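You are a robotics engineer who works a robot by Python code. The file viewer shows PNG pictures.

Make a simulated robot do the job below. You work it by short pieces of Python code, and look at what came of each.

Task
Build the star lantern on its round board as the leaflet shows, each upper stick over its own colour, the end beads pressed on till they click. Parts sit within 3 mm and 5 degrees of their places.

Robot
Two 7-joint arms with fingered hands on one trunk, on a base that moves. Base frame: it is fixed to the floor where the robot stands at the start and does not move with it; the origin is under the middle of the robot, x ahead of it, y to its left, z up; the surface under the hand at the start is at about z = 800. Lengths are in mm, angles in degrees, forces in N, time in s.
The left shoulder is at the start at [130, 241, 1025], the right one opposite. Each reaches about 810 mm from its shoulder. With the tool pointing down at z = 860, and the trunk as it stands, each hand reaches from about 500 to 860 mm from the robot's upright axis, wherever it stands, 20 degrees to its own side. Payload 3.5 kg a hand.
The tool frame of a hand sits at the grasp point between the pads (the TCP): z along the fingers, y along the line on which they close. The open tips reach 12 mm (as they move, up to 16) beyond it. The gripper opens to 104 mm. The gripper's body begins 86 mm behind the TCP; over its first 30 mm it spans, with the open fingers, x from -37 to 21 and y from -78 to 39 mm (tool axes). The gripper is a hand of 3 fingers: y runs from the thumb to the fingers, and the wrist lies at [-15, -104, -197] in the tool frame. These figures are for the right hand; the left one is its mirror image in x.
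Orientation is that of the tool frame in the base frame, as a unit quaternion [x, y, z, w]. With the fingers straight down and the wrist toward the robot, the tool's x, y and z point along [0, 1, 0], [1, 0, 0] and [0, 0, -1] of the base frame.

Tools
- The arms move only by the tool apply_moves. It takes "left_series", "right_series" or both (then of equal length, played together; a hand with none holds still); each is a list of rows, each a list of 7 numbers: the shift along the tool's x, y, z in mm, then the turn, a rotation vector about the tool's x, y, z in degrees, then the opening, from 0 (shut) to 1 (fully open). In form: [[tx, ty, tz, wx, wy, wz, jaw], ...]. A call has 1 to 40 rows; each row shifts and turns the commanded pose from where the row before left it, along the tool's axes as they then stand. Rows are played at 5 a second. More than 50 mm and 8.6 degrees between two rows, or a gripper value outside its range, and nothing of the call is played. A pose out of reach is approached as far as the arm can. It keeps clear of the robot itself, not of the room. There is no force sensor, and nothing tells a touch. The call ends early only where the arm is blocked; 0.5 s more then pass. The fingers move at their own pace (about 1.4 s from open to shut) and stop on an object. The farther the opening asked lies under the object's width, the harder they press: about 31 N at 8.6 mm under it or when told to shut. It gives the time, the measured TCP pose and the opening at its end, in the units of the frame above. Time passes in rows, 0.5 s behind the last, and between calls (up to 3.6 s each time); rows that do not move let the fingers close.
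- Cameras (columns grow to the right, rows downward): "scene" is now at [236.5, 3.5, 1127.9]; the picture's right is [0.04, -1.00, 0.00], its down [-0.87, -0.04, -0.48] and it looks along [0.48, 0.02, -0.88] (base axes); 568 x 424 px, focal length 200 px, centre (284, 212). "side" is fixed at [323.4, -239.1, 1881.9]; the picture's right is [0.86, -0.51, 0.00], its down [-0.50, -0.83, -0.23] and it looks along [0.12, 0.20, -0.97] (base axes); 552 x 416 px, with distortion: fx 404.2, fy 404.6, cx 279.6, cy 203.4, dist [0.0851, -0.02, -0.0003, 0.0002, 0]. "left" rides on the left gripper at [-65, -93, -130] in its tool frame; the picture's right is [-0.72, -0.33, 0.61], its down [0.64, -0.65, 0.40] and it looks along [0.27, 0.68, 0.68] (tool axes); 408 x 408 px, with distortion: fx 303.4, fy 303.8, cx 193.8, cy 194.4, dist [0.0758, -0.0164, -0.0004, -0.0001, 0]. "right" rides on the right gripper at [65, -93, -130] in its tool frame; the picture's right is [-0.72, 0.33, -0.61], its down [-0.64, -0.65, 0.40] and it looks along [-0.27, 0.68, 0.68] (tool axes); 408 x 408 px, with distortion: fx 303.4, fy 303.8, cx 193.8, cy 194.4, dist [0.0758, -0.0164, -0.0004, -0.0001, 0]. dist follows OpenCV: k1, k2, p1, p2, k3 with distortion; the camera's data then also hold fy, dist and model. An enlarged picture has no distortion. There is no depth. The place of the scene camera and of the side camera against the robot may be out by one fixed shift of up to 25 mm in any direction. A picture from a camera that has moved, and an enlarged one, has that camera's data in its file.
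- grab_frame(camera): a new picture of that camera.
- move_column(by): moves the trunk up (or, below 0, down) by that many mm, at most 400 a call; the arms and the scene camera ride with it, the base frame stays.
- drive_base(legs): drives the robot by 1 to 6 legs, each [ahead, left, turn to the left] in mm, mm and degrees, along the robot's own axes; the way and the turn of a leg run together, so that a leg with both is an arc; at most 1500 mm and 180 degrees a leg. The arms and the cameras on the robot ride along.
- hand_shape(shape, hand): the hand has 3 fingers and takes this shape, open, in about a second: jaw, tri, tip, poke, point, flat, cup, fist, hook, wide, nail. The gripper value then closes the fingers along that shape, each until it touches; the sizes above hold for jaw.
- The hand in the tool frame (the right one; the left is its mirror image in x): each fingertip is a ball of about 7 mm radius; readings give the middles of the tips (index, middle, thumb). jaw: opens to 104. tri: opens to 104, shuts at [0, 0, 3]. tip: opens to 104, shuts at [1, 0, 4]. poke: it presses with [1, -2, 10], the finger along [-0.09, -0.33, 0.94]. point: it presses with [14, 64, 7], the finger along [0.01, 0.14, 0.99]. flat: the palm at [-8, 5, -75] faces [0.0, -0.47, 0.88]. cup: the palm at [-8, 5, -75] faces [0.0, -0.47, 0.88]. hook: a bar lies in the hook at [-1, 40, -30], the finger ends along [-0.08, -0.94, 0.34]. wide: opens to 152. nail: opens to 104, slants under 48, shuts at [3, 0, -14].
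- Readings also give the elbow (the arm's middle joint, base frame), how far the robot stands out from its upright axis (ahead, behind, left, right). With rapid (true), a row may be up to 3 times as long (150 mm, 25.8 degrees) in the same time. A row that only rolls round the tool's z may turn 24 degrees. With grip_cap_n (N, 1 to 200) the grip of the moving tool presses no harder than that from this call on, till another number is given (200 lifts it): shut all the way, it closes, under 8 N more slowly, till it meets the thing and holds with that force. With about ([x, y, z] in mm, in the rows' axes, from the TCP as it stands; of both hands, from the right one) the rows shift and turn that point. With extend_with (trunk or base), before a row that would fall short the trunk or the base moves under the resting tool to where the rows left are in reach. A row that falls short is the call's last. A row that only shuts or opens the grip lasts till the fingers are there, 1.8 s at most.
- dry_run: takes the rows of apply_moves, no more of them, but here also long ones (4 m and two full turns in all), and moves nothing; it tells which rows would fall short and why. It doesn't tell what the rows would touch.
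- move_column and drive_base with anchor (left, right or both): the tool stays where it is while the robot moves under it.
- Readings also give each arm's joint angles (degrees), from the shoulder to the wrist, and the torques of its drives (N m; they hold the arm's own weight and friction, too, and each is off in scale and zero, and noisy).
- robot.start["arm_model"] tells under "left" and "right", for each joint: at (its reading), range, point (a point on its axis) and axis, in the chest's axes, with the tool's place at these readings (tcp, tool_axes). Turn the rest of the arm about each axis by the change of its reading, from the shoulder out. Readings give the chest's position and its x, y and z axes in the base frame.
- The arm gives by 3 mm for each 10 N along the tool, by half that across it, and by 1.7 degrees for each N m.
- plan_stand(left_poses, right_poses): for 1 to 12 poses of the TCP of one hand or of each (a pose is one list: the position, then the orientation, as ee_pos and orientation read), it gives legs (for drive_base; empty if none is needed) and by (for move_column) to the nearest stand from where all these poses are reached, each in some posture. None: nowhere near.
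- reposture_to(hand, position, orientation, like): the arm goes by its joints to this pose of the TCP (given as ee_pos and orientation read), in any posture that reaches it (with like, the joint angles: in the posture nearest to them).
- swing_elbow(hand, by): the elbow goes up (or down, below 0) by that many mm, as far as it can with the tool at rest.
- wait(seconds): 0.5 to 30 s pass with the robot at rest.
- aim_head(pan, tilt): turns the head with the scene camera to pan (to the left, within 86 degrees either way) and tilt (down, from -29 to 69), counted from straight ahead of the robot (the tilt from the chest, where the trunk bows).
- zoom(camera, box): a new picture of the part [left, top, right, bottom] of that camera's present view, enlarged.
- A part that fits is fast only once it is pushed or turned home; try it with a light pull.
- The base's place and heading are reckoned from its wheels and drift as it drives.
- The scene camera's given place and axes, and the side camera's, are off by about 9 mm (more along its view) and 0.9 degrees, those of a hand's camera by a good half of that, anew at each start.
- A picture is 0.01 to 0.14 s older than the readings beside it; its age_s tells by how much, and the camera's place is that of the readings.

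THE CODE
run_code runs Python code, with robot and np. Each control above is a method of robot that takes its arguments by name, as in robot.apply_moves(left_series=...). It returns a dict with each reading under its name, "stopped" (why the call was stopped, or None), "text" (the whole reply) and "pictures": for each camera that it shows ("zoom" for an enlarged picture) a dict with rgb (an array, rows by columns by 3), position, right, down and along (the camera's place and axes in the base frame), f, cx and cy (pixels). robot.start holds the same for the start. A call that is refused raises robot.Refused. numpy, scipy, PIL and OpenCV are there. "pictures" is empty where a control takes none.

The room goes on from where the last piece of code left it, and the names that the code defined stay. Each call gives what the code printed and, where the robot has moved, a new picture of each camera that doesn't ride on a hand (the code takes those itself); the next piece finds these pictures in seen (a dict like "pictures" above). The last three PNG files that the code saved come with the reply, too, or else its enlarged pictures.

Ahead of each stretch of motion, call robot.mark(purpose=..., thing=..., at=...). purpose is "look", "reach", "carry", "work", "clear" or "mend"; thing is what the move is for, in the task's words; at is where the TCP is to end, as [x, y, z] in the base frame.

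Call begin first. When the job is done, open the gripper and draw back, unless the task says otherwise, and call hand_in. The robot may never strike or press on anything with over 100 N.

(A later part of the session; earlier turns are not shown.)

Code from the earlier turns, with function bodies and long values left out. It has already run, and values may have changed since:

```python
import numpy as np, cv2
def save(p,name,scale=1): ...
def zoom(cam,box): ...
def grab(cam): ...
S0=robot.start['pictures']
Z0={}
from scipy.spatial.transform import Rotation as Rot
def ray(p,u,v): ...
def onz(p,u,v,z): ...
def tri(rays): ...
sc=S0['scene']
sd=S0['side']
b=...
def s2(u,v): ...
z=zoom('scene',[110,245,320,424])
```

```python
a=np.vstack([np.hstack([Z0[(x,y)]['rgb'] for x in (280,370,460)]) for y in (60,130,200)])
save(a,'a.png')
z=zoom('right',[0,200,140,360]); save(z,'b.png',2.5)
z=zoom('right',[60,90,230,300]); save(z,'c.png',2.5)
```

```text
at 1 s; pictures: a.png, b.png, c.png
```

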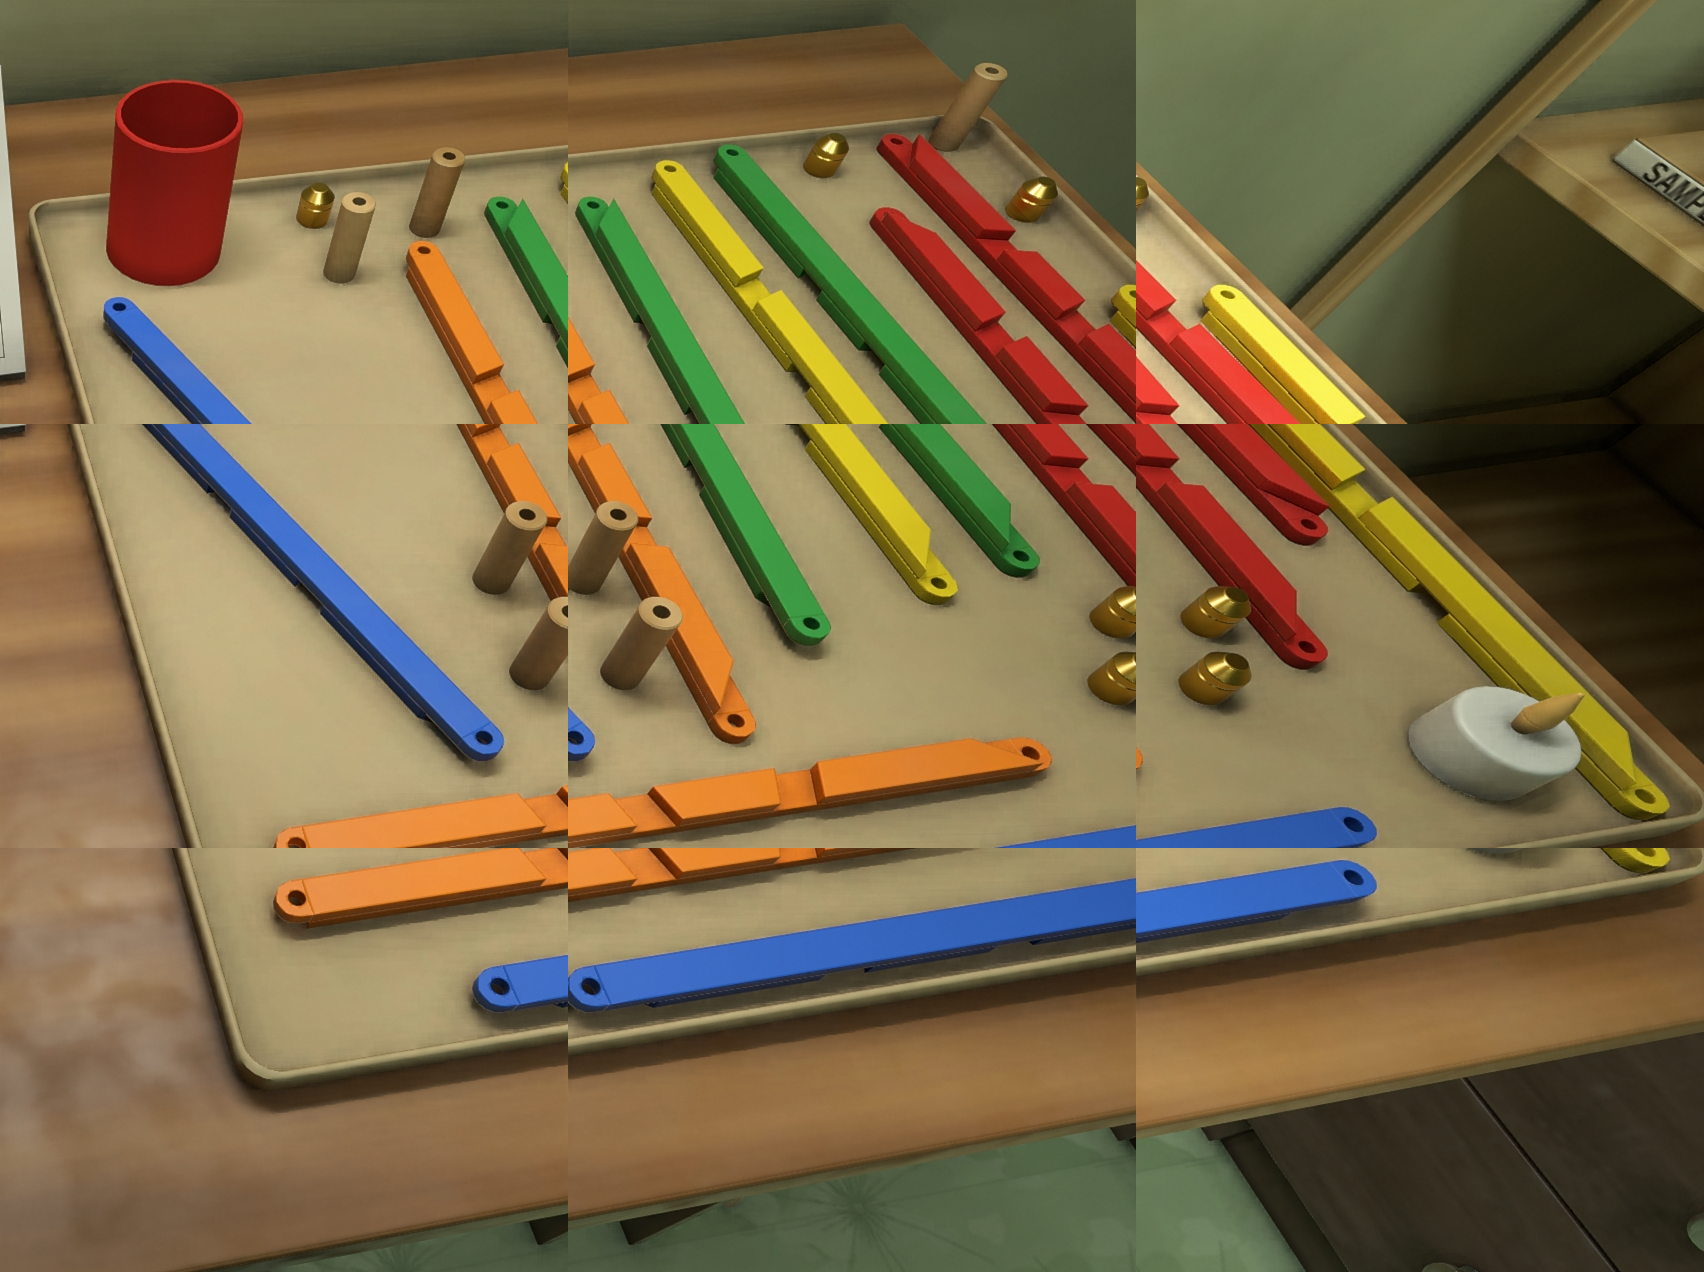

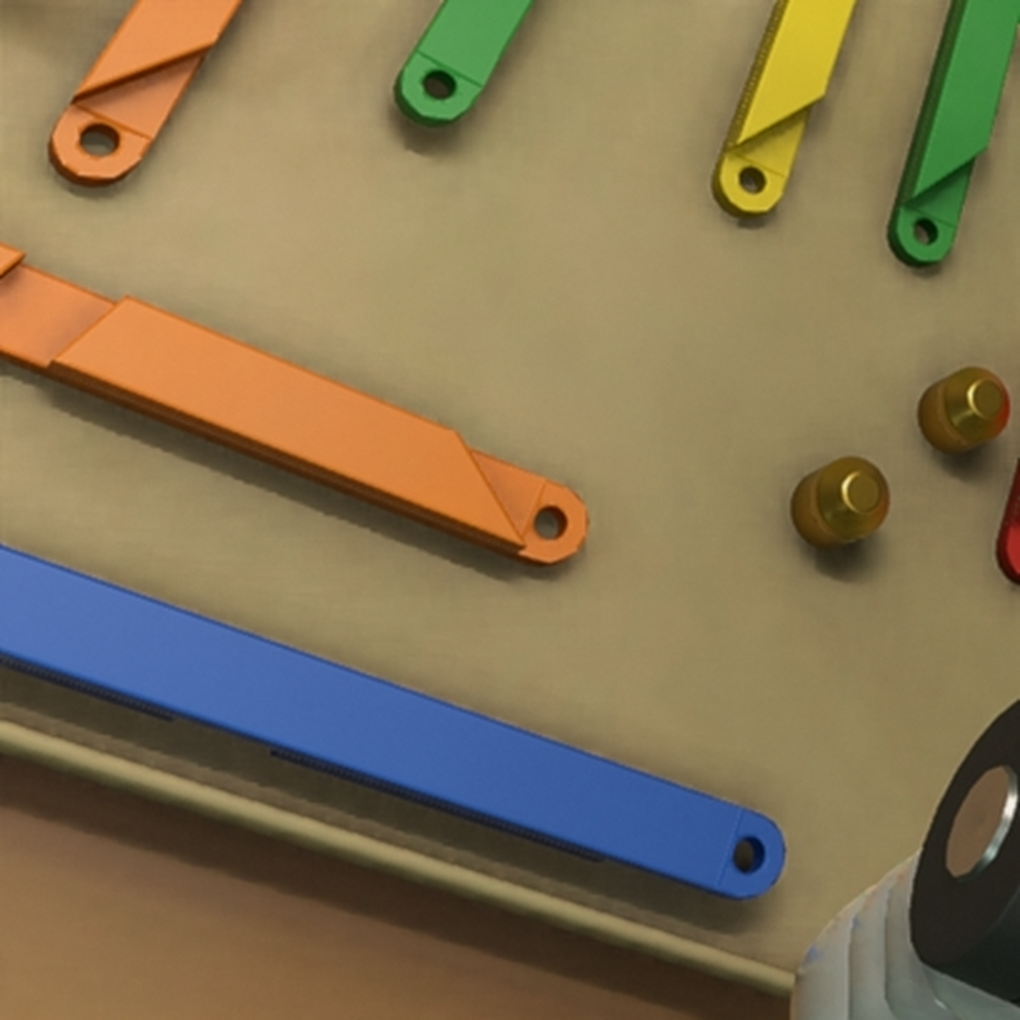

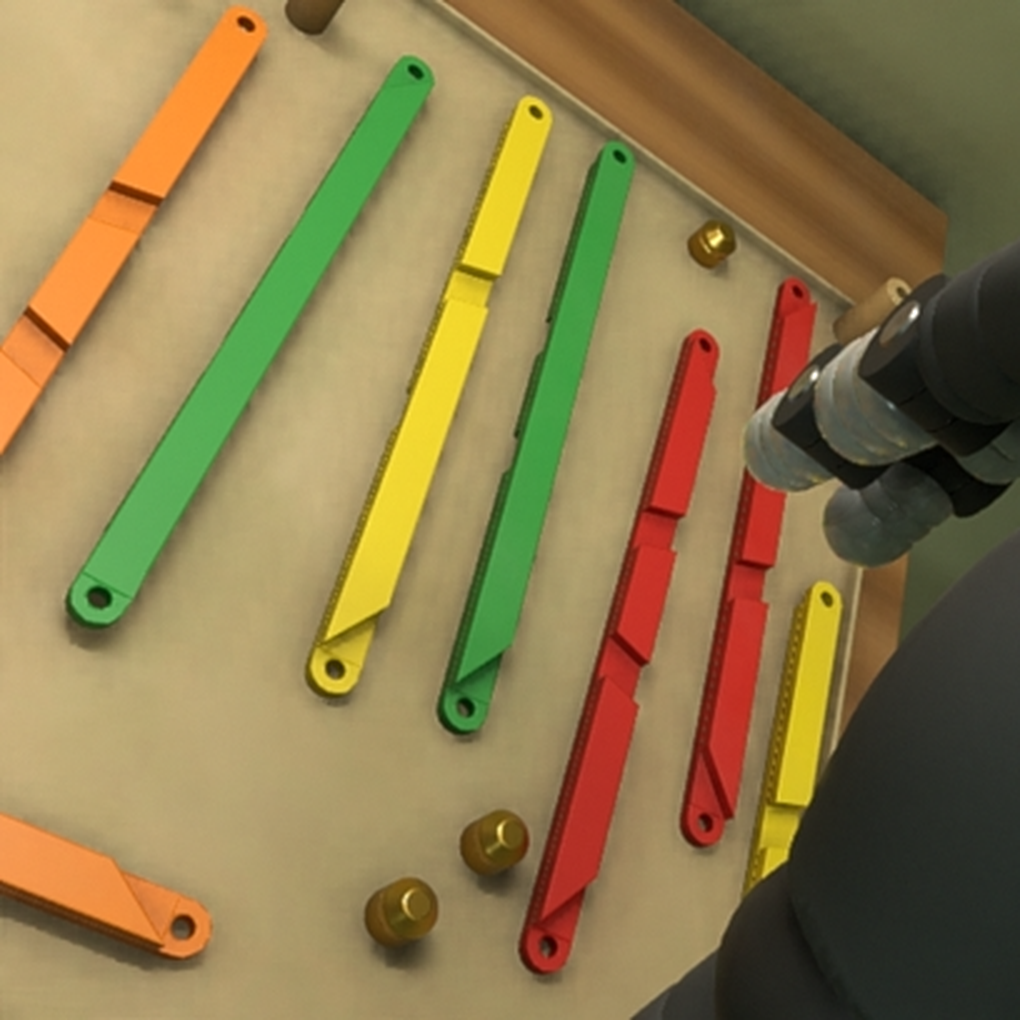

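```python
AM=robot.start['arm_model']
def rotm(ax,deg):
    ax=np.array(ax,float);ax/=np.linalg.norm(ax);a=np.radians(deg)
    K=np.array([[0,-ax[2],ax[1]],[ax[2],0,-ax[0]],[-ax[1],ax[0],0]])
    return np.eye(3)+np.sin(a)*K+(1-np.cos(a))*K@K
class Arm:
    def __init__(s,h):
        m=AM[h];s.q0=np.array(m['at']);s.rng=np.array(m['range']);s.P=np.array(m['point']);s.A=np.array(m['axis']);s.A/=np.linalg.norm(s.A,axis=1)[:,None]
        s.t=np.array(m['tcp']);s.R=Rot.from_matrix(np.array(m['tool_axes']).T).as_matrix()
    def fk(s,q):
        R=np.eye(3);t=np.zeros(3);Ps=[];As=[]
        for i in range(7):
            Ps.append(R@s.P[i]+t);As.append(R@s.A[i])
            Ri=rotm(s.A[i],q[i]-s.q0[i])
            t=t+R@(s.P[i]-Ri@s.P[i]);R=R@Ri
        return R@s.t+t,R@s.R,np.array(Ps),np.array(As)
    def ik(s,p,R,q,n=60,center=0.0):
        q=np.array(q,float)
        mid=s.rng.mean(1);half=(s.rng[:,1]-s.rng[:,0])/2
        for it in range(n):
            t,Rc,Ps,As=s.fk(q)
            e=np.r_[p-t,200*Rot.from_matrix(R@Rc.T).as_rotvec()]
            J=np.vstack([np.cross(As,t-Ps).T,200*As.T])
            err=np.linalg.norm(e)
            if err<0.3 and (center==0 or it>20): break
            if err>80: e=e*80/err
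            w=np.ones(7)
            for k in range(3):
                Jw=J*w
                Ji=Jw.T@np.linalg.inv(Jw@Jw.T+25*np.eye(6))
                dq=np.degrees(Ji@e)
                if center and it<n-10:
                    x=(q-mid)/half
                    g=-center*x**5
                    dq+=w*((np.eye(7)-Ji@Jw)@g)
                bad=((q+dq>s.rng[:,1])|(q+dq<s.rng[:,0]))&(w>0)
                if not bad.any(): break
                w[bad]=0
            q=np.clip(q+dq,s.rng[:,0],s.rng[:,1])
        t,Rc,Ps,As=s.fk(q)
        err=np.linalg.norm(np.r_[p-t,200*Rot.from_matrix(R@Rc.T).as_rotvec()])
        return q,err,Ps
ARM={h:Arm(h) for h in ('left','right')}
R0=np.array([[0,1,0],[1,0,0],[0,0,-1.]]).T
def Ryaw(a): return rotm([0,0,1],a)@R0   # a = direction of tool y in the base frame
for h in ('left','right'):
    t,R,Ps,As=ARM[h].fk(ARM[h].q0); print(h,(R.T@(Ps-t).T).T[-3:], R.T@As[-1])
for pos,nm in (([410,230,860],'board'),([600,-250,815],'traymid'),([420,-200,815],'traynear')):
    for yaw in (-90,-45,0,45,90,135):
        q=Rot.from_matrix(Ryaw(yaw)).as_quat()
        try:
            r=robot.plan_stand(right_poses=[list(pos)+list(q)])
            print(nm,yaw,r['text'][:200].replace('\n',' | '))
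        except Exception as e: print(nm,yaw,e)
```

```text
left [[ 174.7 -105.7  -95.4]
 [  15.1 -104.4 -197.2]
 [  15.1  -71.3 -153.3]] [-0.  -0.6 -0.8]
right [[-158.7 -130.6  -76.7]
 [ -15.1 -104.4 -197.2]
 [ -15.1  -71.3 -153.2]] [-0.   0.6  0.8]
board -90 legs: [[0.0, 75.0, 0.0], [0.0, 0.0, 30.0]] | by: 0.0
board -45 legs: [[0.0, 75.0, 0.0], [0.0, 0.0, 15.0]] | by: 0.0
board 0 legs: [[0.0, 75.0, 0.0]] | by: 0.0
board 45 legs: [] | by: 0.0
board 90 legs: [] | by: -100.0
board 135 legs: [[0.0, 75.0, 0.0], [0.0, 0.0, 15.0]] | by: 0.0
traymid -90 legs: [] | by: 0.0
traymid -45 legs: [] | by: 0.0
traymid 0 legs: [] | by: 0.0
traymid 45 legs: [] | by: 0.0
traymid 90 legs: [] | by: -100.0
traymid 135 legs: [[150.0, -75.0, 0.0]] | by: 100.0
traynear -90 legs: [] | by: 0.0
traynear -45 legs: [] | by: 100.0
traynear 0 legs: [] | by: 100.0
traynear 45 legs: [] | by: 100.0
traynear 90 legs: [] | by: 0.0
traynear 135 legs: [] | by: 0.0
at 1 s; pictures: scene, side
```

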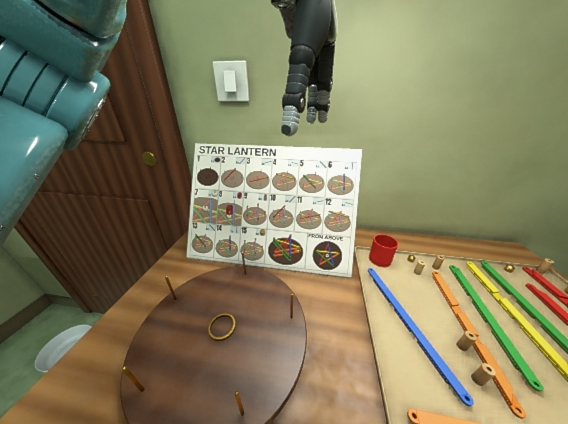

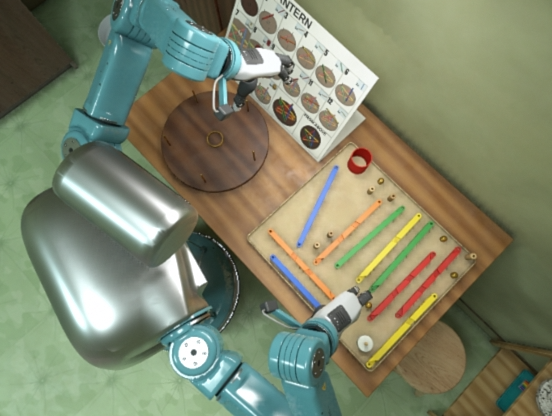

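```python
import time
def proj(p,X):
    X=np.atleast_2d(X)-np.array(p['position'])
    x=X@np.array(p['right']);y=X@np.array(p['down']);z=X@np.array(p['along'])
    x=x/z;y=y/z
    if 'dist' in p:
        k1,k2,p1,p2,k3=p['dist'];r2=x*x+y*y;f=1+k1*r2+k2*r2**2+k3*r2**3
        x,y=x*f+2*p1*x*y+p2*(r2+2*x*x),y*f+p1*(r2+2*y*y)+2*p2*x*y
    return np.c_[x*p['f']+p['cx'],y*p.get('fy',p['f'])+p['cy']]
ZS={}
for y in (140,200,260,310):
    for x in (250,325,400):
        ZS[(x,y)]=zoom('side',[x,y,x+92,y+69])
print({a:b for a,b in ZS[(250,140)].items() if a!='rgb'})
a=np.vstack([np.hstack([ZS[(x,y)]['rgb'] for x in (250,325,400)]) for y in (140,200,260,310)])
save(a,'a.png')
```

```text
{'position': array([ 323.4, -239.1, 1881.9]), 'right': array([ 0.9, -0.5,  0. ]), 'down': array([-0.5, -0.8, -0.2]), 'along': array([ 0.1,  0.2, -1. ]), 'f': 2429.1, 'cx': 177.6, 'cy': 381.4, 'age_s': 0.113}
at 1 s; pictures: a.png
```

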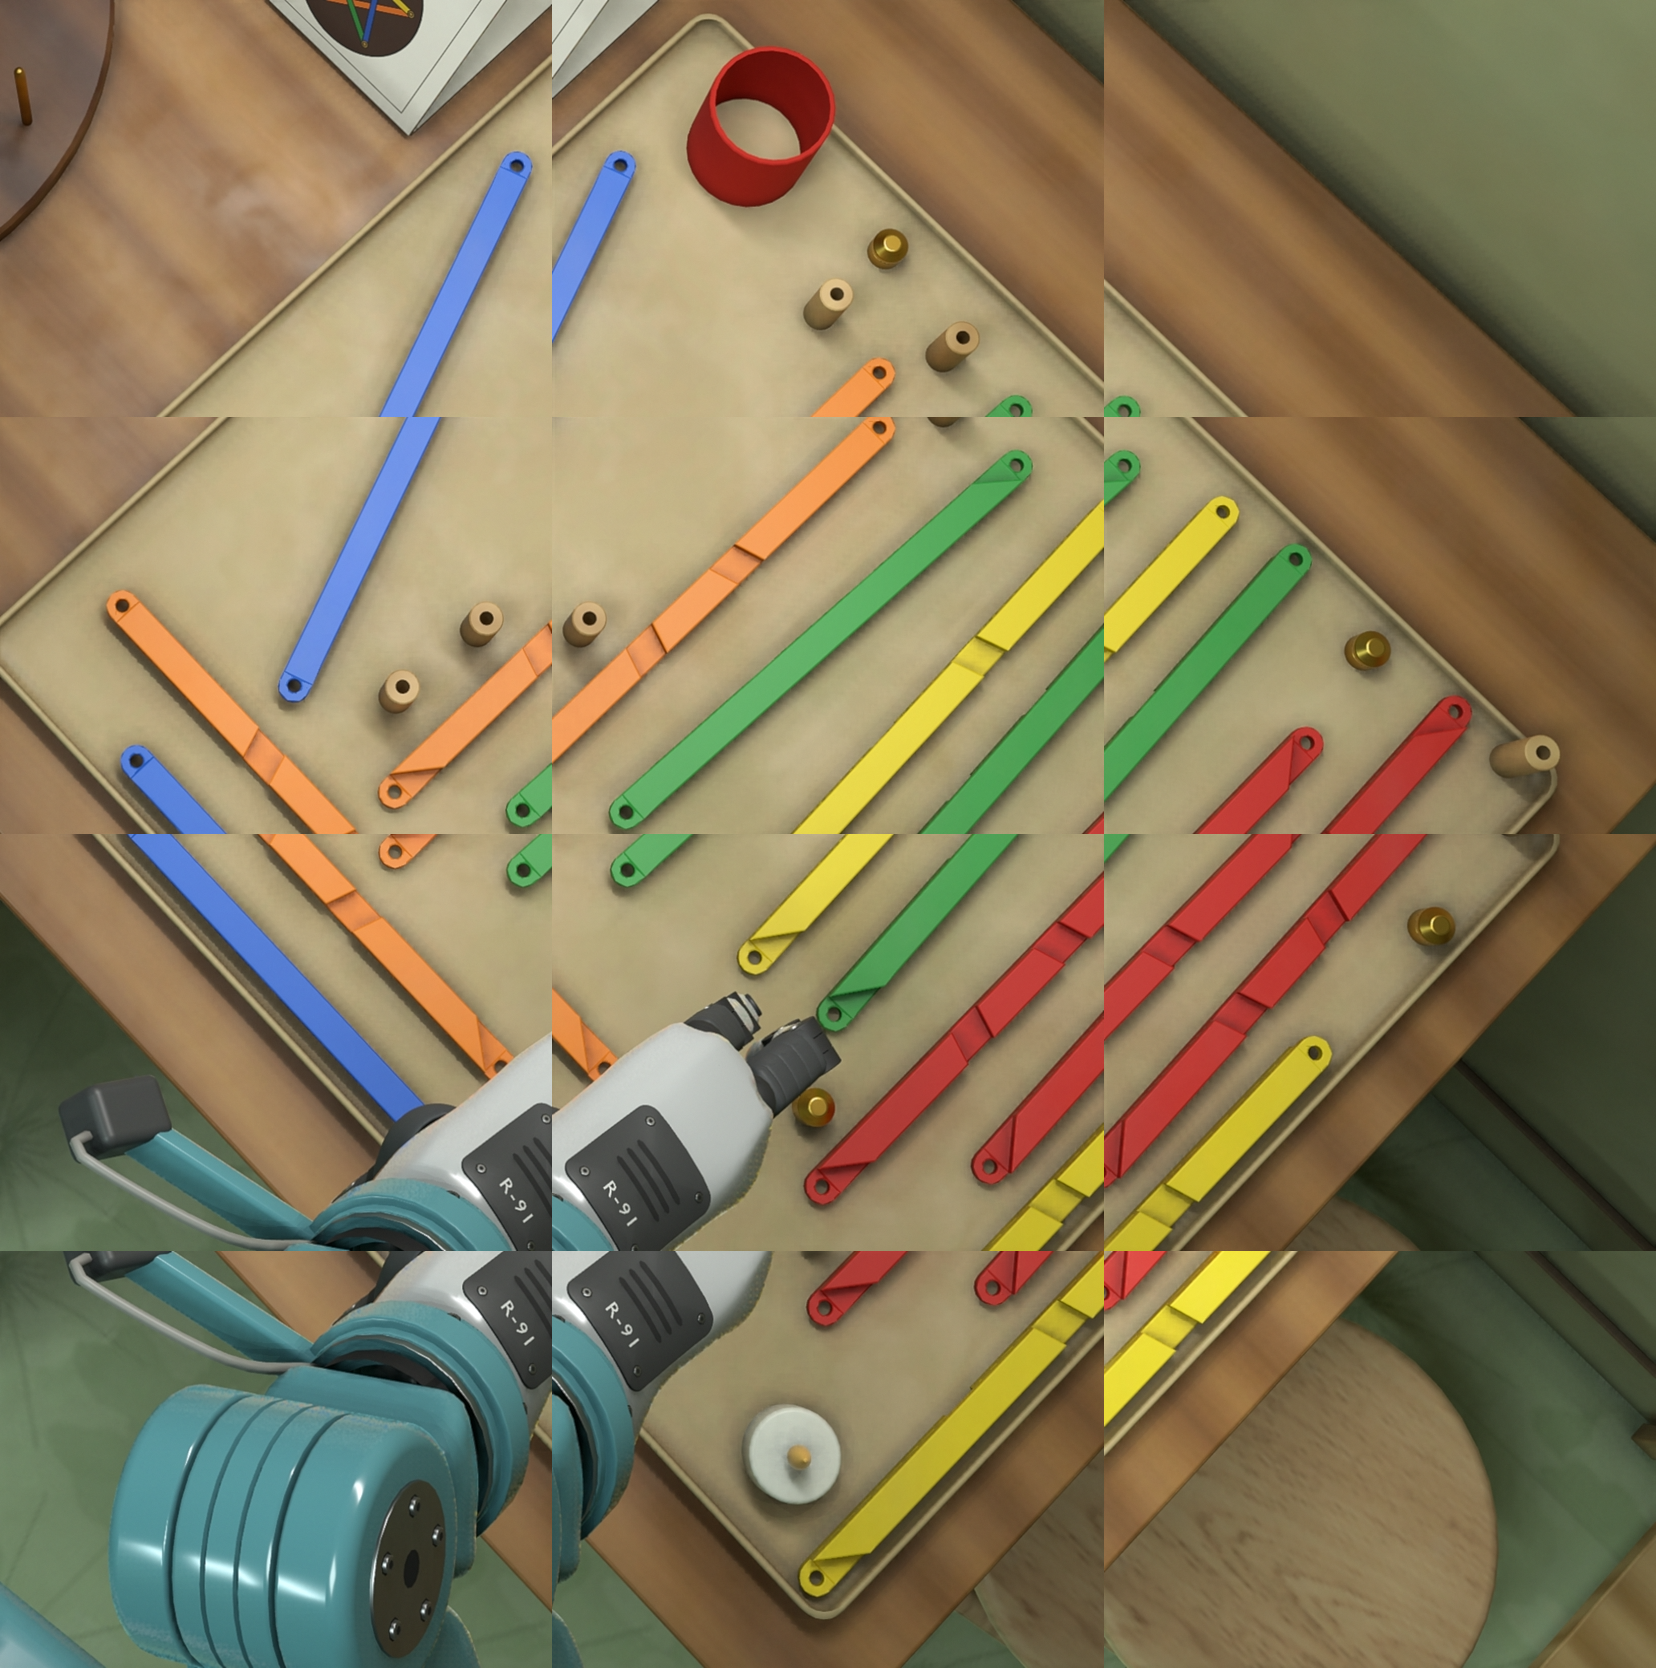

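```python
print(ZS[(250,140)]['rgb'].shape,Z0[(280,60)]['rgb'].shape)
ZR={}
for y in (0,100,200,300):
    for x in (0,110):
        ZR[(x,y)]=zoom('right',[x,y,x+108,y+108])
a=np.vstack([np.hstack([ZR[(x,y)]['rgb'] for x in (0,110)]) for y in (0,100,200,300)])
save(a,'a.png')
ZB={}
for k,(x,y) in dict(A=(200,90),D=(170,85),B=(155,120),E=(180,150),C=(215,130)).items():
    ZB[k]=zoom('side',[x,y,x+69,y+52])
ZB1={}
for k,(x,y) in dict(A=(200,235),D=(130,255),B=(95,345),E=(195,360),C=(245,275)).items():
    ZB1[k]=zoom('scene',[x,y,x+94,y+70])
b=np.vstack([np.hstack([ZB1[k]['rgb'] for k in 'ADB']),np.hstack([ZB1[k]['rgb'] for k in 'ECC'])]); save(b,'b.png')
c=np.vstack([np.hstack([Z0[(x,y)]['rgb'] for x in (50,140)]) for y in (60,130,200)]); save(c,'c.png')
```

```text
(417, 552, 3) (424, 568, 3)
Traceback (most recent call last):
  File "code10", line 14, in <module>
    ZB1[k]=zoom('scene',[x,y,x+94,y+70])
           ~~~~^^^^^^^^^^^^^^^^^^^^^^^^^
  File "code2", line 7, in zoom
    return robot.zoom(camera=cam,box=[int(b) for b in box])['pictures']['zoom']
           ~~~~~~~~~~^^^^^^^^^^^^^^^^^^^^^^^^^^^^^^^^^^^^^^
Refused: 430 is not a number from 0 to 424
at 1 s; pictures: a.png
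```

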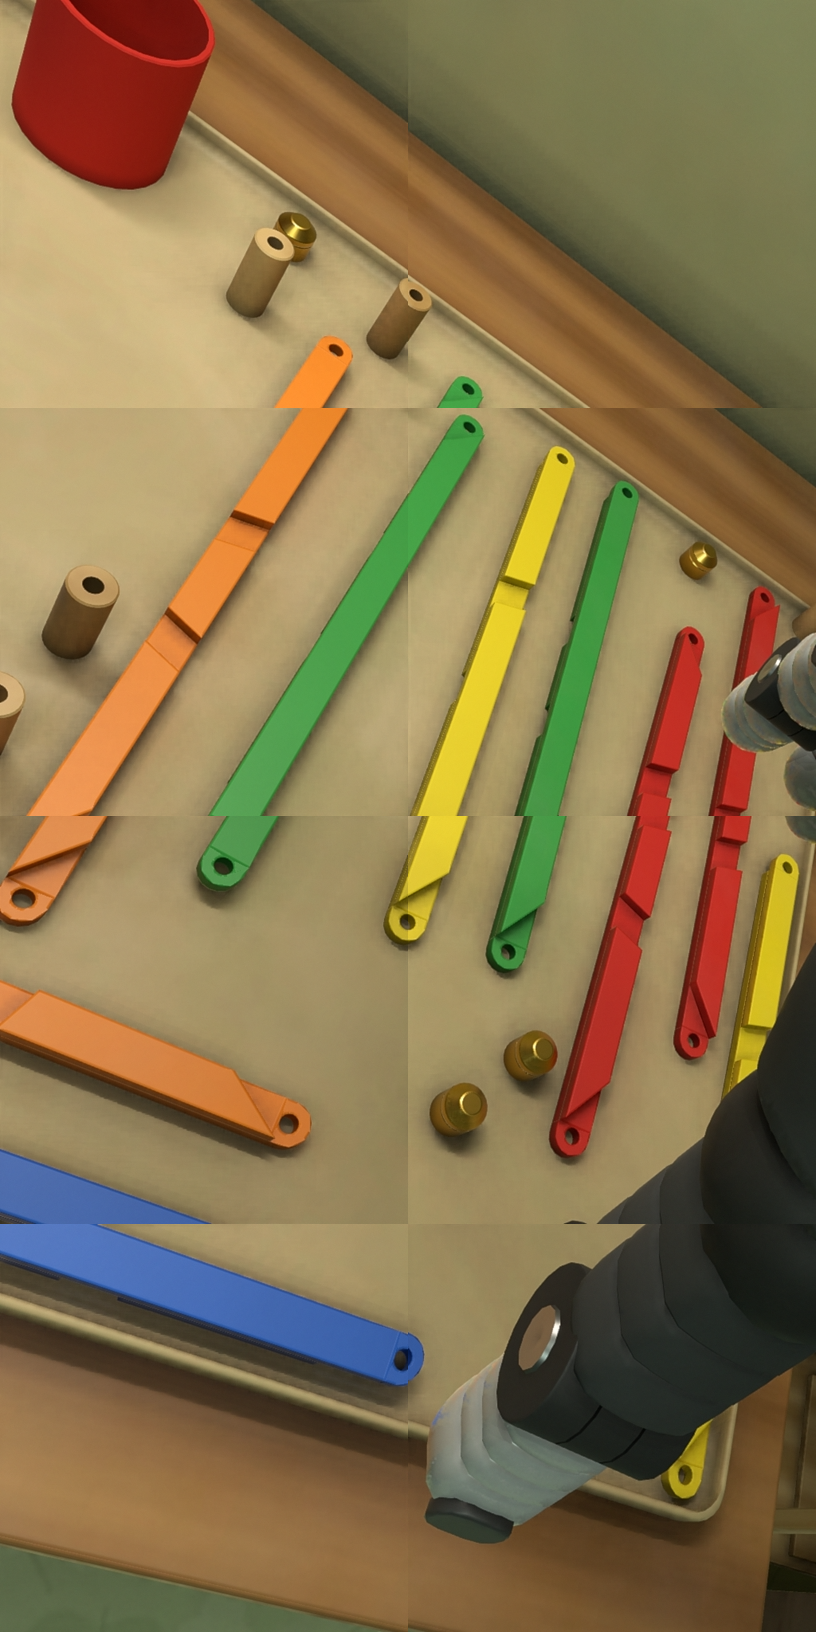

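```python
SZ={'scene':(568,424),'side':(552,416),'left':(408,408),'right':(408,408)}
def zoomc(cam,u,v,k=6):
    W,H=SZ[cam];w=int(np.ceil(W/k));h=int(np.ceil(H/k))
    x=int(np.clip(round(u-w/2),0,W-w));y=int(np.clip(round(v-h/2),0,H-h))
    return zoom(cam,[x,y,x+w,y+h])
ZB1={}
for k,(x,y) in dict(A=(244,262),D=(171,288),B=(134,380),E=(240,402),C=(292,306),O=(222,327)).items():
    ZB1[k]=zoomc('scene',x,y)
b=np.vstack([np.hstack([ZB1[k]['rgb'] for k in 'ADB']),np.hstack([ZB1[k]['rgb'] for k in 'ECO'])]); save(b,'b.png')
c=np.vstack([np.hstack([Z0[(x,y)]['rgb'] for x in (50,140)]) for y in (60,130,200)]); save(c,'c.png')
ZB={}
for k,(x,y) in dict(A=(239,106),D=(197,97),B=(169,141),E=(204,179),C=(254,156),O=(215,138)).items():
    ZB[k]=zoomc('side',x,y)
a=np.vstack([np.hstack([ZB[k]['rgb'][:416] for k in 'ADB']),np.hstack([ZB[k]['rgb'][:416] for k in 'ECO'])]); save(a,'a.png')
```

```text
at 1 s; pictures: b.png, c.png, a.png
```

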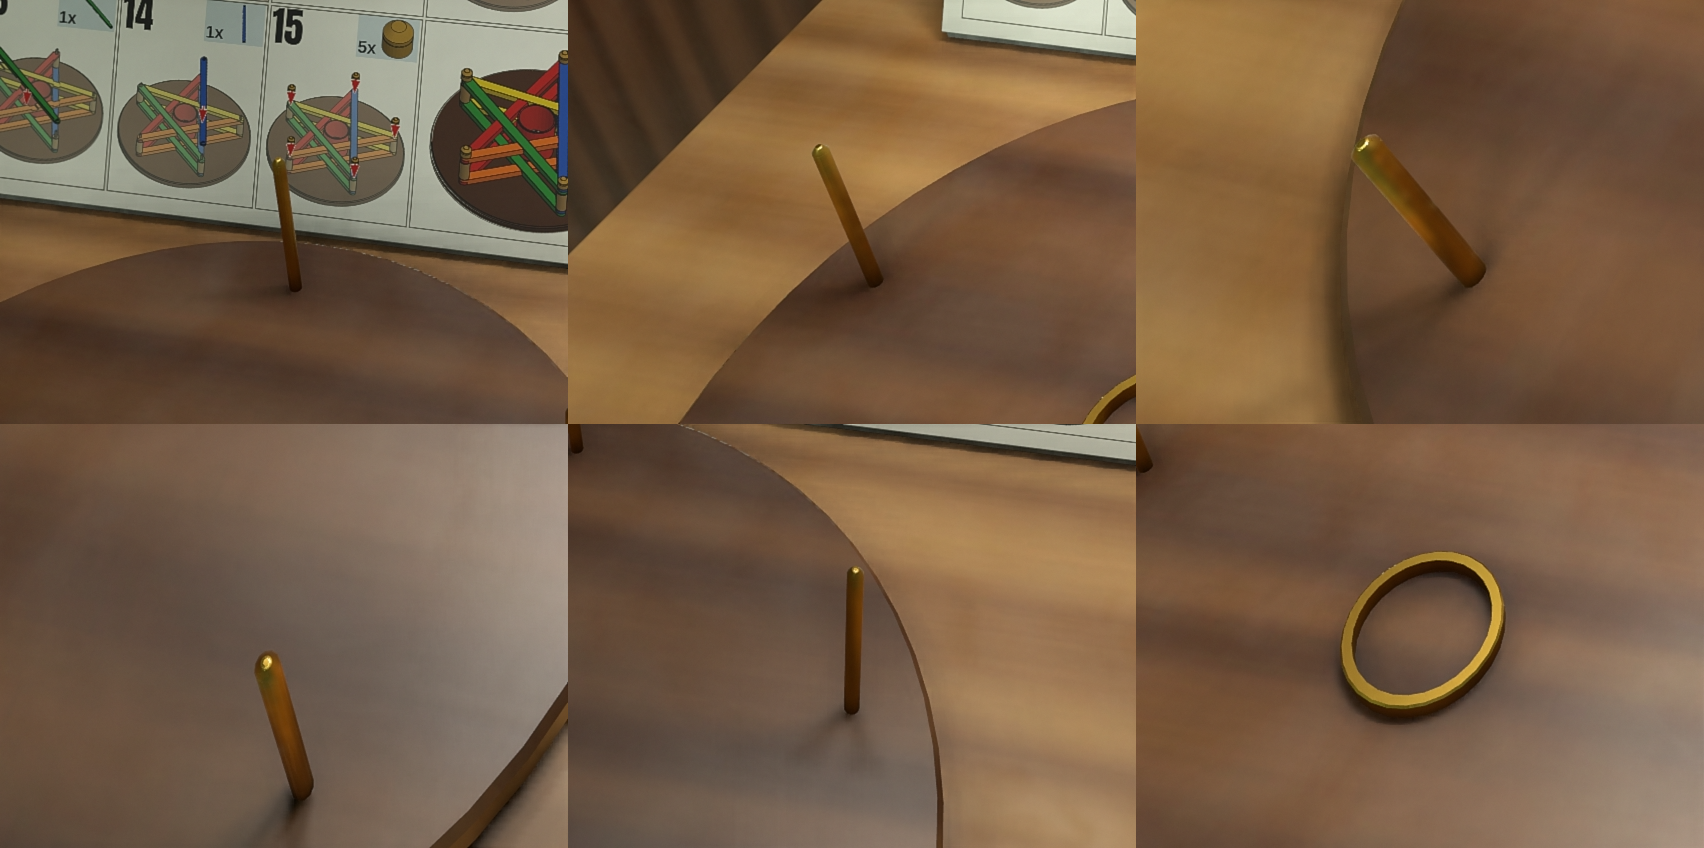

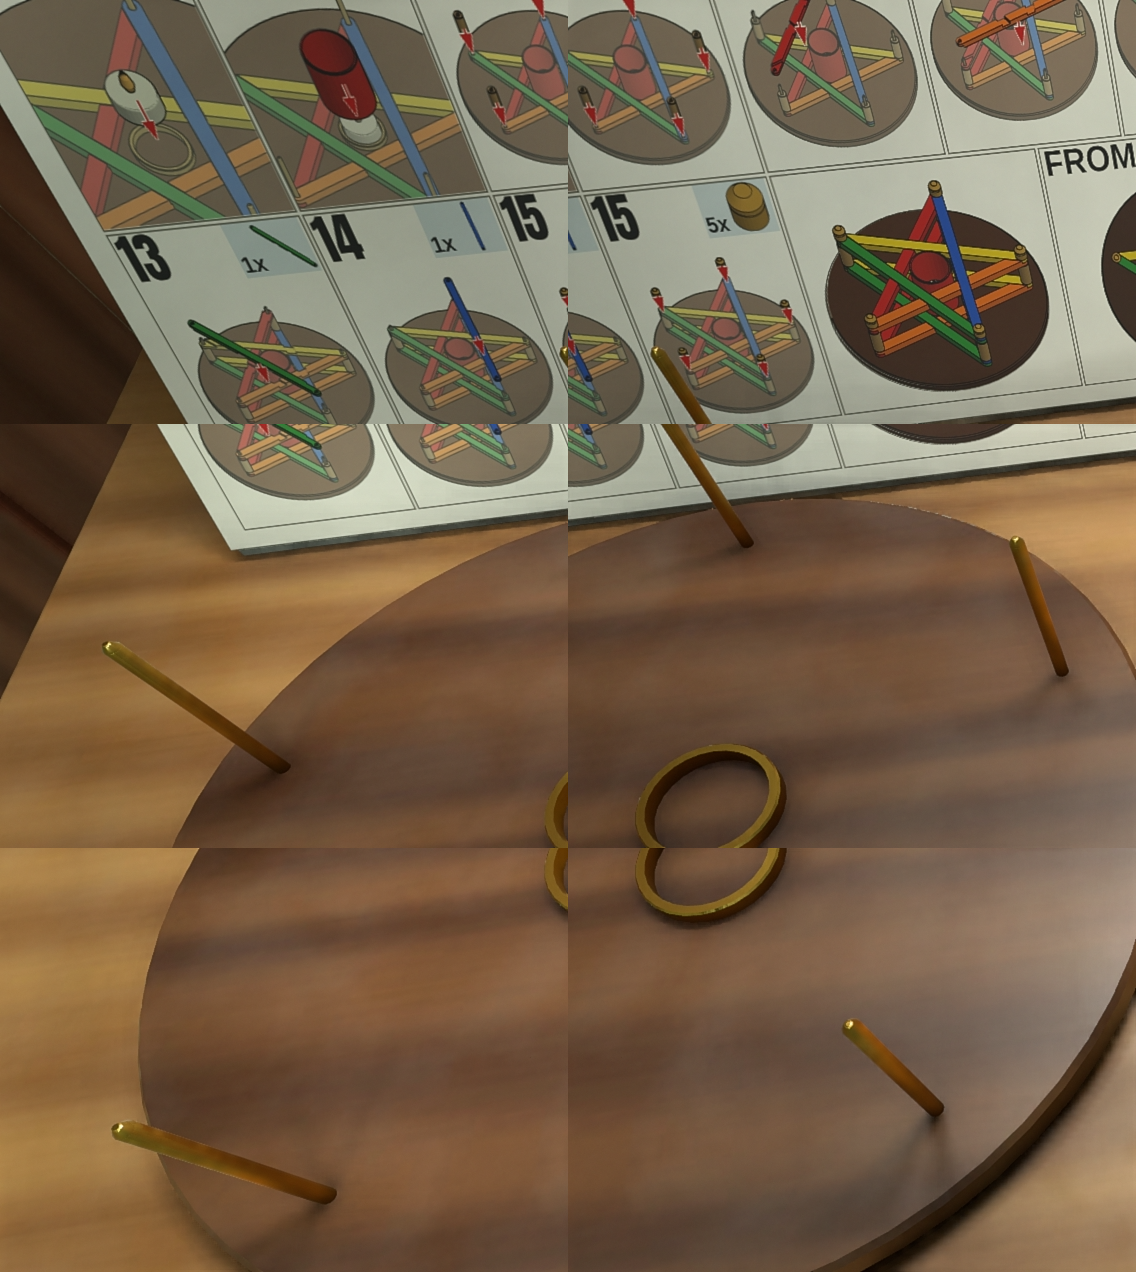

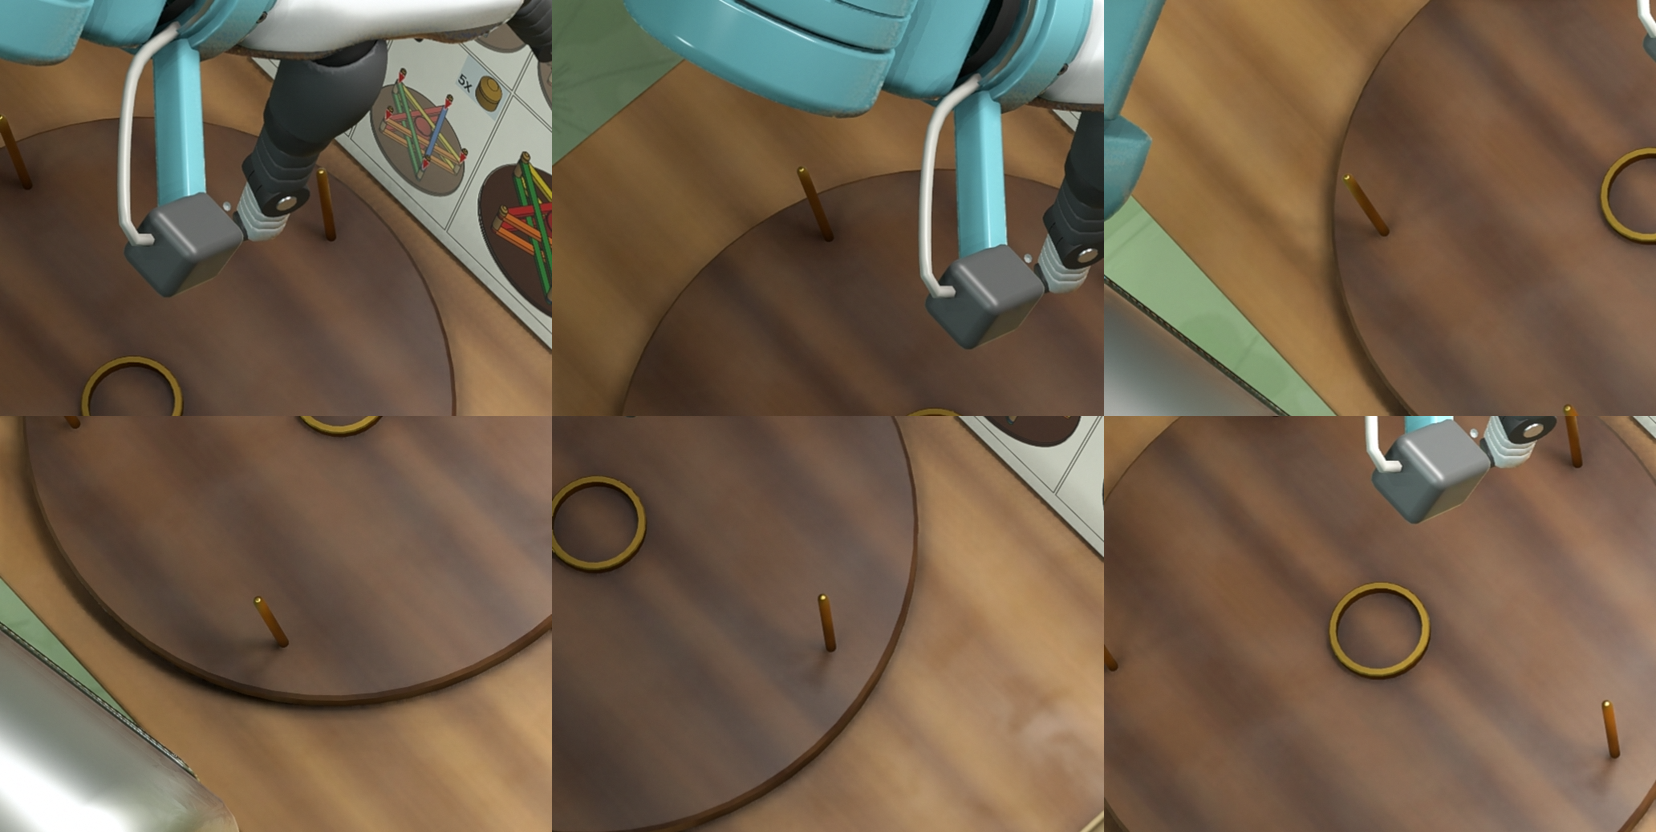

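```python
from scipy.optimize import least_squares
OBS=[] # (cam,pic,name,u,v,sigma)
def addmos(cam,tiles,tw,th,pts,sig=1.5):
    for n,(u,v) in pts:
        p=tiles[int(v//th)][int(u//tw)]
        OBS.append((cam,{k:x for k,x in p.items() if k!='rgb'},n,u%tw,v%th,sig))
addmos('side',[[ZS[(x,y)] for x in (250,325,400)] for y in (140,200,260,310)],552,417,
 [('b1f',(517,165)),('b1n',(294,686)),('o1f',(879,372)),('o1n',(394,792)),('g1f',(1016,465)),('g1n',(625,811)),('y1f',(1222,511)),('y1n',(754,958)),('g2f',(1296,559)),('g2n',(833,1014)),('r1f',(1306,743)),('r1n',(821,1187)),('r2f',(1455,711)),('r2n',(989,1166)),('y2f',(1315,1053)),('y2n',(816,1577)),('o2f',(122,605)),('b2f',(137,761)),
  ('s1',(837,294)),('s2',(962,338)),('s3',(486,618)),('s4',(402,687)),('s5',(1543,752)),('k1',(892,243)),('k2',(1375,648)),('k3',(1436,926)),('k4',(817,1108))])
addmos('scene',[[Z0[(x,y)] for x in (280,370,460)] for y in (60,130,200)],568,424,
 [('b1f',(119,307)),('b1n',(484,738)),('o1f',(423,250)),('o1n',(735,721)),('g1f',(502,205)),('g1n',(811,623)),('y1f',(669,169)),('y1n',(938,583)),('g2f',(732,153)),('g2n',(1019,556)),('r1n',(1306,648)),('r2f',(896,142)),('r2n',(1308,524)),('y2f',(1227,294)),('y2n',(1644,796)),('o2f',(296,898)),('o2n',(1030,752)),('b2f',(499,987)),('b2n',(1353,877)),
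  ('s1',(359,201)),('s2',(449,156)),('s3',(527,514)),('s4',(661,611)),('s5',(991,70)),('k1',(320,188)),('k2',(834,139)),('k3',(1045,183)),('k4',(1236,596)),('k5',(1237,662))])
addmos('right',[[ZR[(x,y)] for x in (0,110)] for y in (0,100,200,300)],408,408,
 [('s1',(275,243)),('s2',(416,295)),('k1',(299,221)),('o1f',(335,350)),('g1f',(468,427)),('y1f',(562,458)),('g2f',(627,492)),('k2',(704,552)),('r2f',(764,597)),('r1f',(691,638)),('s3',(93,585)),('o1n',(23,898)),('g1n',(222,866)),('g2n',(508,952)),('r1n',(571,1136)),('r2n',(693,1041)),('y2f',(787,867)),('k4',(541,1048)),('k5',(469,1101)),('o2n',(288,1123)),('b2n',(402,1358)),('y2n',(684,1474))])
addmos('scene',[[ZB1[k] for k in 'ADB'],[ZB1[k] for k in 'ECO']],568,424,
 [('At',(279,162)),('Ab',(295,287)),('Dt',(820,150)),('Db',(875,281)),('Bt',(1365,147)),('Bb',(1471,273)),('Et',(266,662)),('Eb',(302,788)),('Ct',(855,572)),('Cb',(852,708)),('O',(1423,629))])
addmos('scene',[[Z0[(x,y)] for x in (50,140)] for y in (60,130,200)],568,424,
 [('At',(656,352)),('Ab',(746,542)),('Dt',(108,647)),('Db',(283,767)),('Bt',(119,1131)),('Bb',(327,1195)),('Et',(849,1025)),('Eb',(936,1109)),('Ct',(1016,541)),('Cb',(1062,671))])
addmos('side',[[ZB[k] for k in 'ADB'],[ZB[k] for k in 'ECO']],552,416,
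 [('At',(322,172)),('Ab',(331,237)),('Dt',(801,170)),('Db',(829,237)),('Bt',(1348,177)),('Bb',(1385,232)),('Et',(258,600)),('Eb',(284,642)),('Ct',(823,598)),('Cb',(831,647)),('O',(1380,629))])
def corr(p,c,shift=None):
    B=np.array([p['right'],p['down'],p['along']],float).T
    U,_,Vt=np.linalg.svd(B);B=U@Vt
    q=dict(p);B2=B@Rot.from_rotvec(np.radians(c[3:6])).as_matrix()
    q['position']=np.array(p['position'])+B@c[:3]+(0 if shift is None else shift)
    q['right'],q['down'],q['along']=B2.T
    return q
STK=['r1','r2','o1','o2','y1','y2','g1','g2','b1','b2']
low={'r1f','r1n','r2f','r2n','o1n','o2n','y1n','y2n','g1f','g2n'}
names=sorted({o[2] for o in OBS if o[2][0].islower()})
X0=[]
for n in names:
    o=[o for o in OBS if o[2]==n][0];X0.append(onz(o[1],o[3],o[4],815)[:2])
PANG=dict(A=0,D=72,B=144,E=216,C=288)
def unpack(x):
    C=dict(side=x[0:6],scene=x[6:12],right=x[12:18]);sh=x[18:21]
    zt,h,hs,hk,L,bx,by,bz,ba,ph,rh=x[21:32]
    P={}
    for i,n in enumerate(names):
        z=zt+(hs if n[0]=='s' else hk if n[0]=='k' else h/2 if n in low else h)
        P[n]=np.r_[x[32+2*i:34+2*i],z]
    r=L/2/np.sin(np.radians(72))
    for k,a in PANG.items():
        xy=np.array([bx,by])+r*np.array([np.cos(np.radians(a+ba)),np.sin(np.radians(a+ba))])
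        P[k+'b']=np.r_[xy,bz];P[k+'t']=np.r_[xy,bz+ph]
    P['O']=np.array([bx,by,bz+rh])
    return C,sh,P,L
def res(x):
    C,sh,P,L=unpack(x);r=[]
    for cam,p,n,u,v,s in OBS:
        r+=list((proj(corr(p,C[cam],sh if cam=='scene' else None),P[n])[0]-[u,v])/s)
    for s in STK: r.append((np.linalg.norm((P[s+'f']-P[s+'n'])[:2])-L)/0.1)
    r+=list(C['side']/[15,15,18,.6,.6,.6])+list(C['scene']/[5,5,8,.6,.6,.6])+list(C['right']/[3,3,4,.35,.35,.35])+list(sh/12)
    return np.array(r)
x0=np.r_[np.zeros(21),803,10,30,15,240,410,230,810,14,55,5,np.ravel(X0)]
s=least_squares(res,x0,loss='soft_l1')
np.set_printoptions(precision=2)
C,sh,P,L=unpack(s.x);print(C,sh);print('zt,h,hs,hk,L,bx,by,bz,ba,ph,rh',s.x[21:32])
cov=np.linalg.inv(s.jac.T@s.jac);print(np.sqrt(np.diag(cov))[:32])
r=res(s.x)[:2*len(OBS)].reshape(-1,2)*1.5;print('rms',r.std(),[(o[0],o[2],e) for o,e in zip(OBS,r) if np.abs(e).max()>2.5])
for n in P:print(n,P[n])
```

```text
{'side': array([-5.16,  2.1 , -0.63, -0.23,  0.28, -0.05]), 'scene': array([-1.2 ,  6.71, -8.36, -0.15, -0.21, -0.07]), 'right': array([ 0.82, -0.61,  0.36, -0.12, -0.1 ,  0.04])} [-14.38   3.51 -15.27]
zt,h,hs,hk,L,bx,by,bz,ba,ph,rh [794.48  10.49  36.07  16.43 240.79 392.74 228.31 806.46  12.69  64.84   3.73]
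[ 4.46  5.72 15.3   0.19  0.16  0.16  4.71  2.5   3.71  0.06  0.11  0.13  3.07  3.01  3.92  0.16  0.17  0.14  5.41  7.16  4.73  9.93  0.73  1.07  0.79  5.44  4.36 10.84  9.71  0.17  1.5   0.82]
rms 0.6821585092335865 [('right', 'k2', array([ 3.04, -1.32])), ('scene', 'Bb', array([2.52, 1.4 ])), ('scene', 'Et', array([0.48, 3.09])), ('scene', 'Eb', array([-0.26, -2.83]))]
b1f [641.95 -16.25 804.97]
b1n [ 439.55 -146.69  804.97]
b2f [ 362.25 -138.86  804.97]
b2n [ 413.5  -374.12  804.97]
g1f [ 734.22 -205.37  799.73]
g1n [ 496.73 -245.07  804.97]
g2f [ 773.19 -279.96  804.97]
g2n [ 540.83 -343.09  799.73]
k1 [ 726.15 -112.43  810.91]
k2 [ 776.53 -329.05  810.91]
k3 [ 742.37 -419.46  810.91]
k4 [ 510.65 -370.39  810.91]
k5 [ 478.11 -356.75  810.91]
o1f [ 689.   -159.13  804.97]
o1n [ 453.47 -209.21  799.73]
o2f [392.48 -76.16 804.97]
o2n [ 443.58 -311.46  799.73]
r1f [ 731.19 -348.78  799.73]
r1n [ 495.93 -400.06  799.73]
r2f [ 795.63 -371.56  799.73]
r2n [ 562.09 -430.17  799.73]
s1 [ 684.3  -121.7   830.55]
s2 [ 720.79 -167.07  830.55]
s3 [ 524.28 -166.94  830.55]
s4 [ 476.82 -173.34  830.55]
s5 [ 803.61 -401.04  830.55]
y1f [ 757.81 -245.4   804.97]
y1n [ 524.62 -305.42  799.73]
y2f [ 668.33 -436.94  804.97]
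y2n [ 432.98 -487.81  799.73]
Ab [516.23 256.13 806.46]
At [516.23 256.13 871.3 ]
Db [404.44 354.36 806.46]
Dt [404.44 354.36 871.3 ]
Bb [276.48 278.4  806.46]
Bt [276.48 278.4  871.3 ]
Eb [309.18 133.22 806.46]
Et [309.18 133.22 871.3 ]
Cb [457.36 119.46 806.46]
Ct [457.36 119.46 871.3 ]
O [392.74 228.31 810.19]
at 1 s; pictures: none, as the robot has not moved
```

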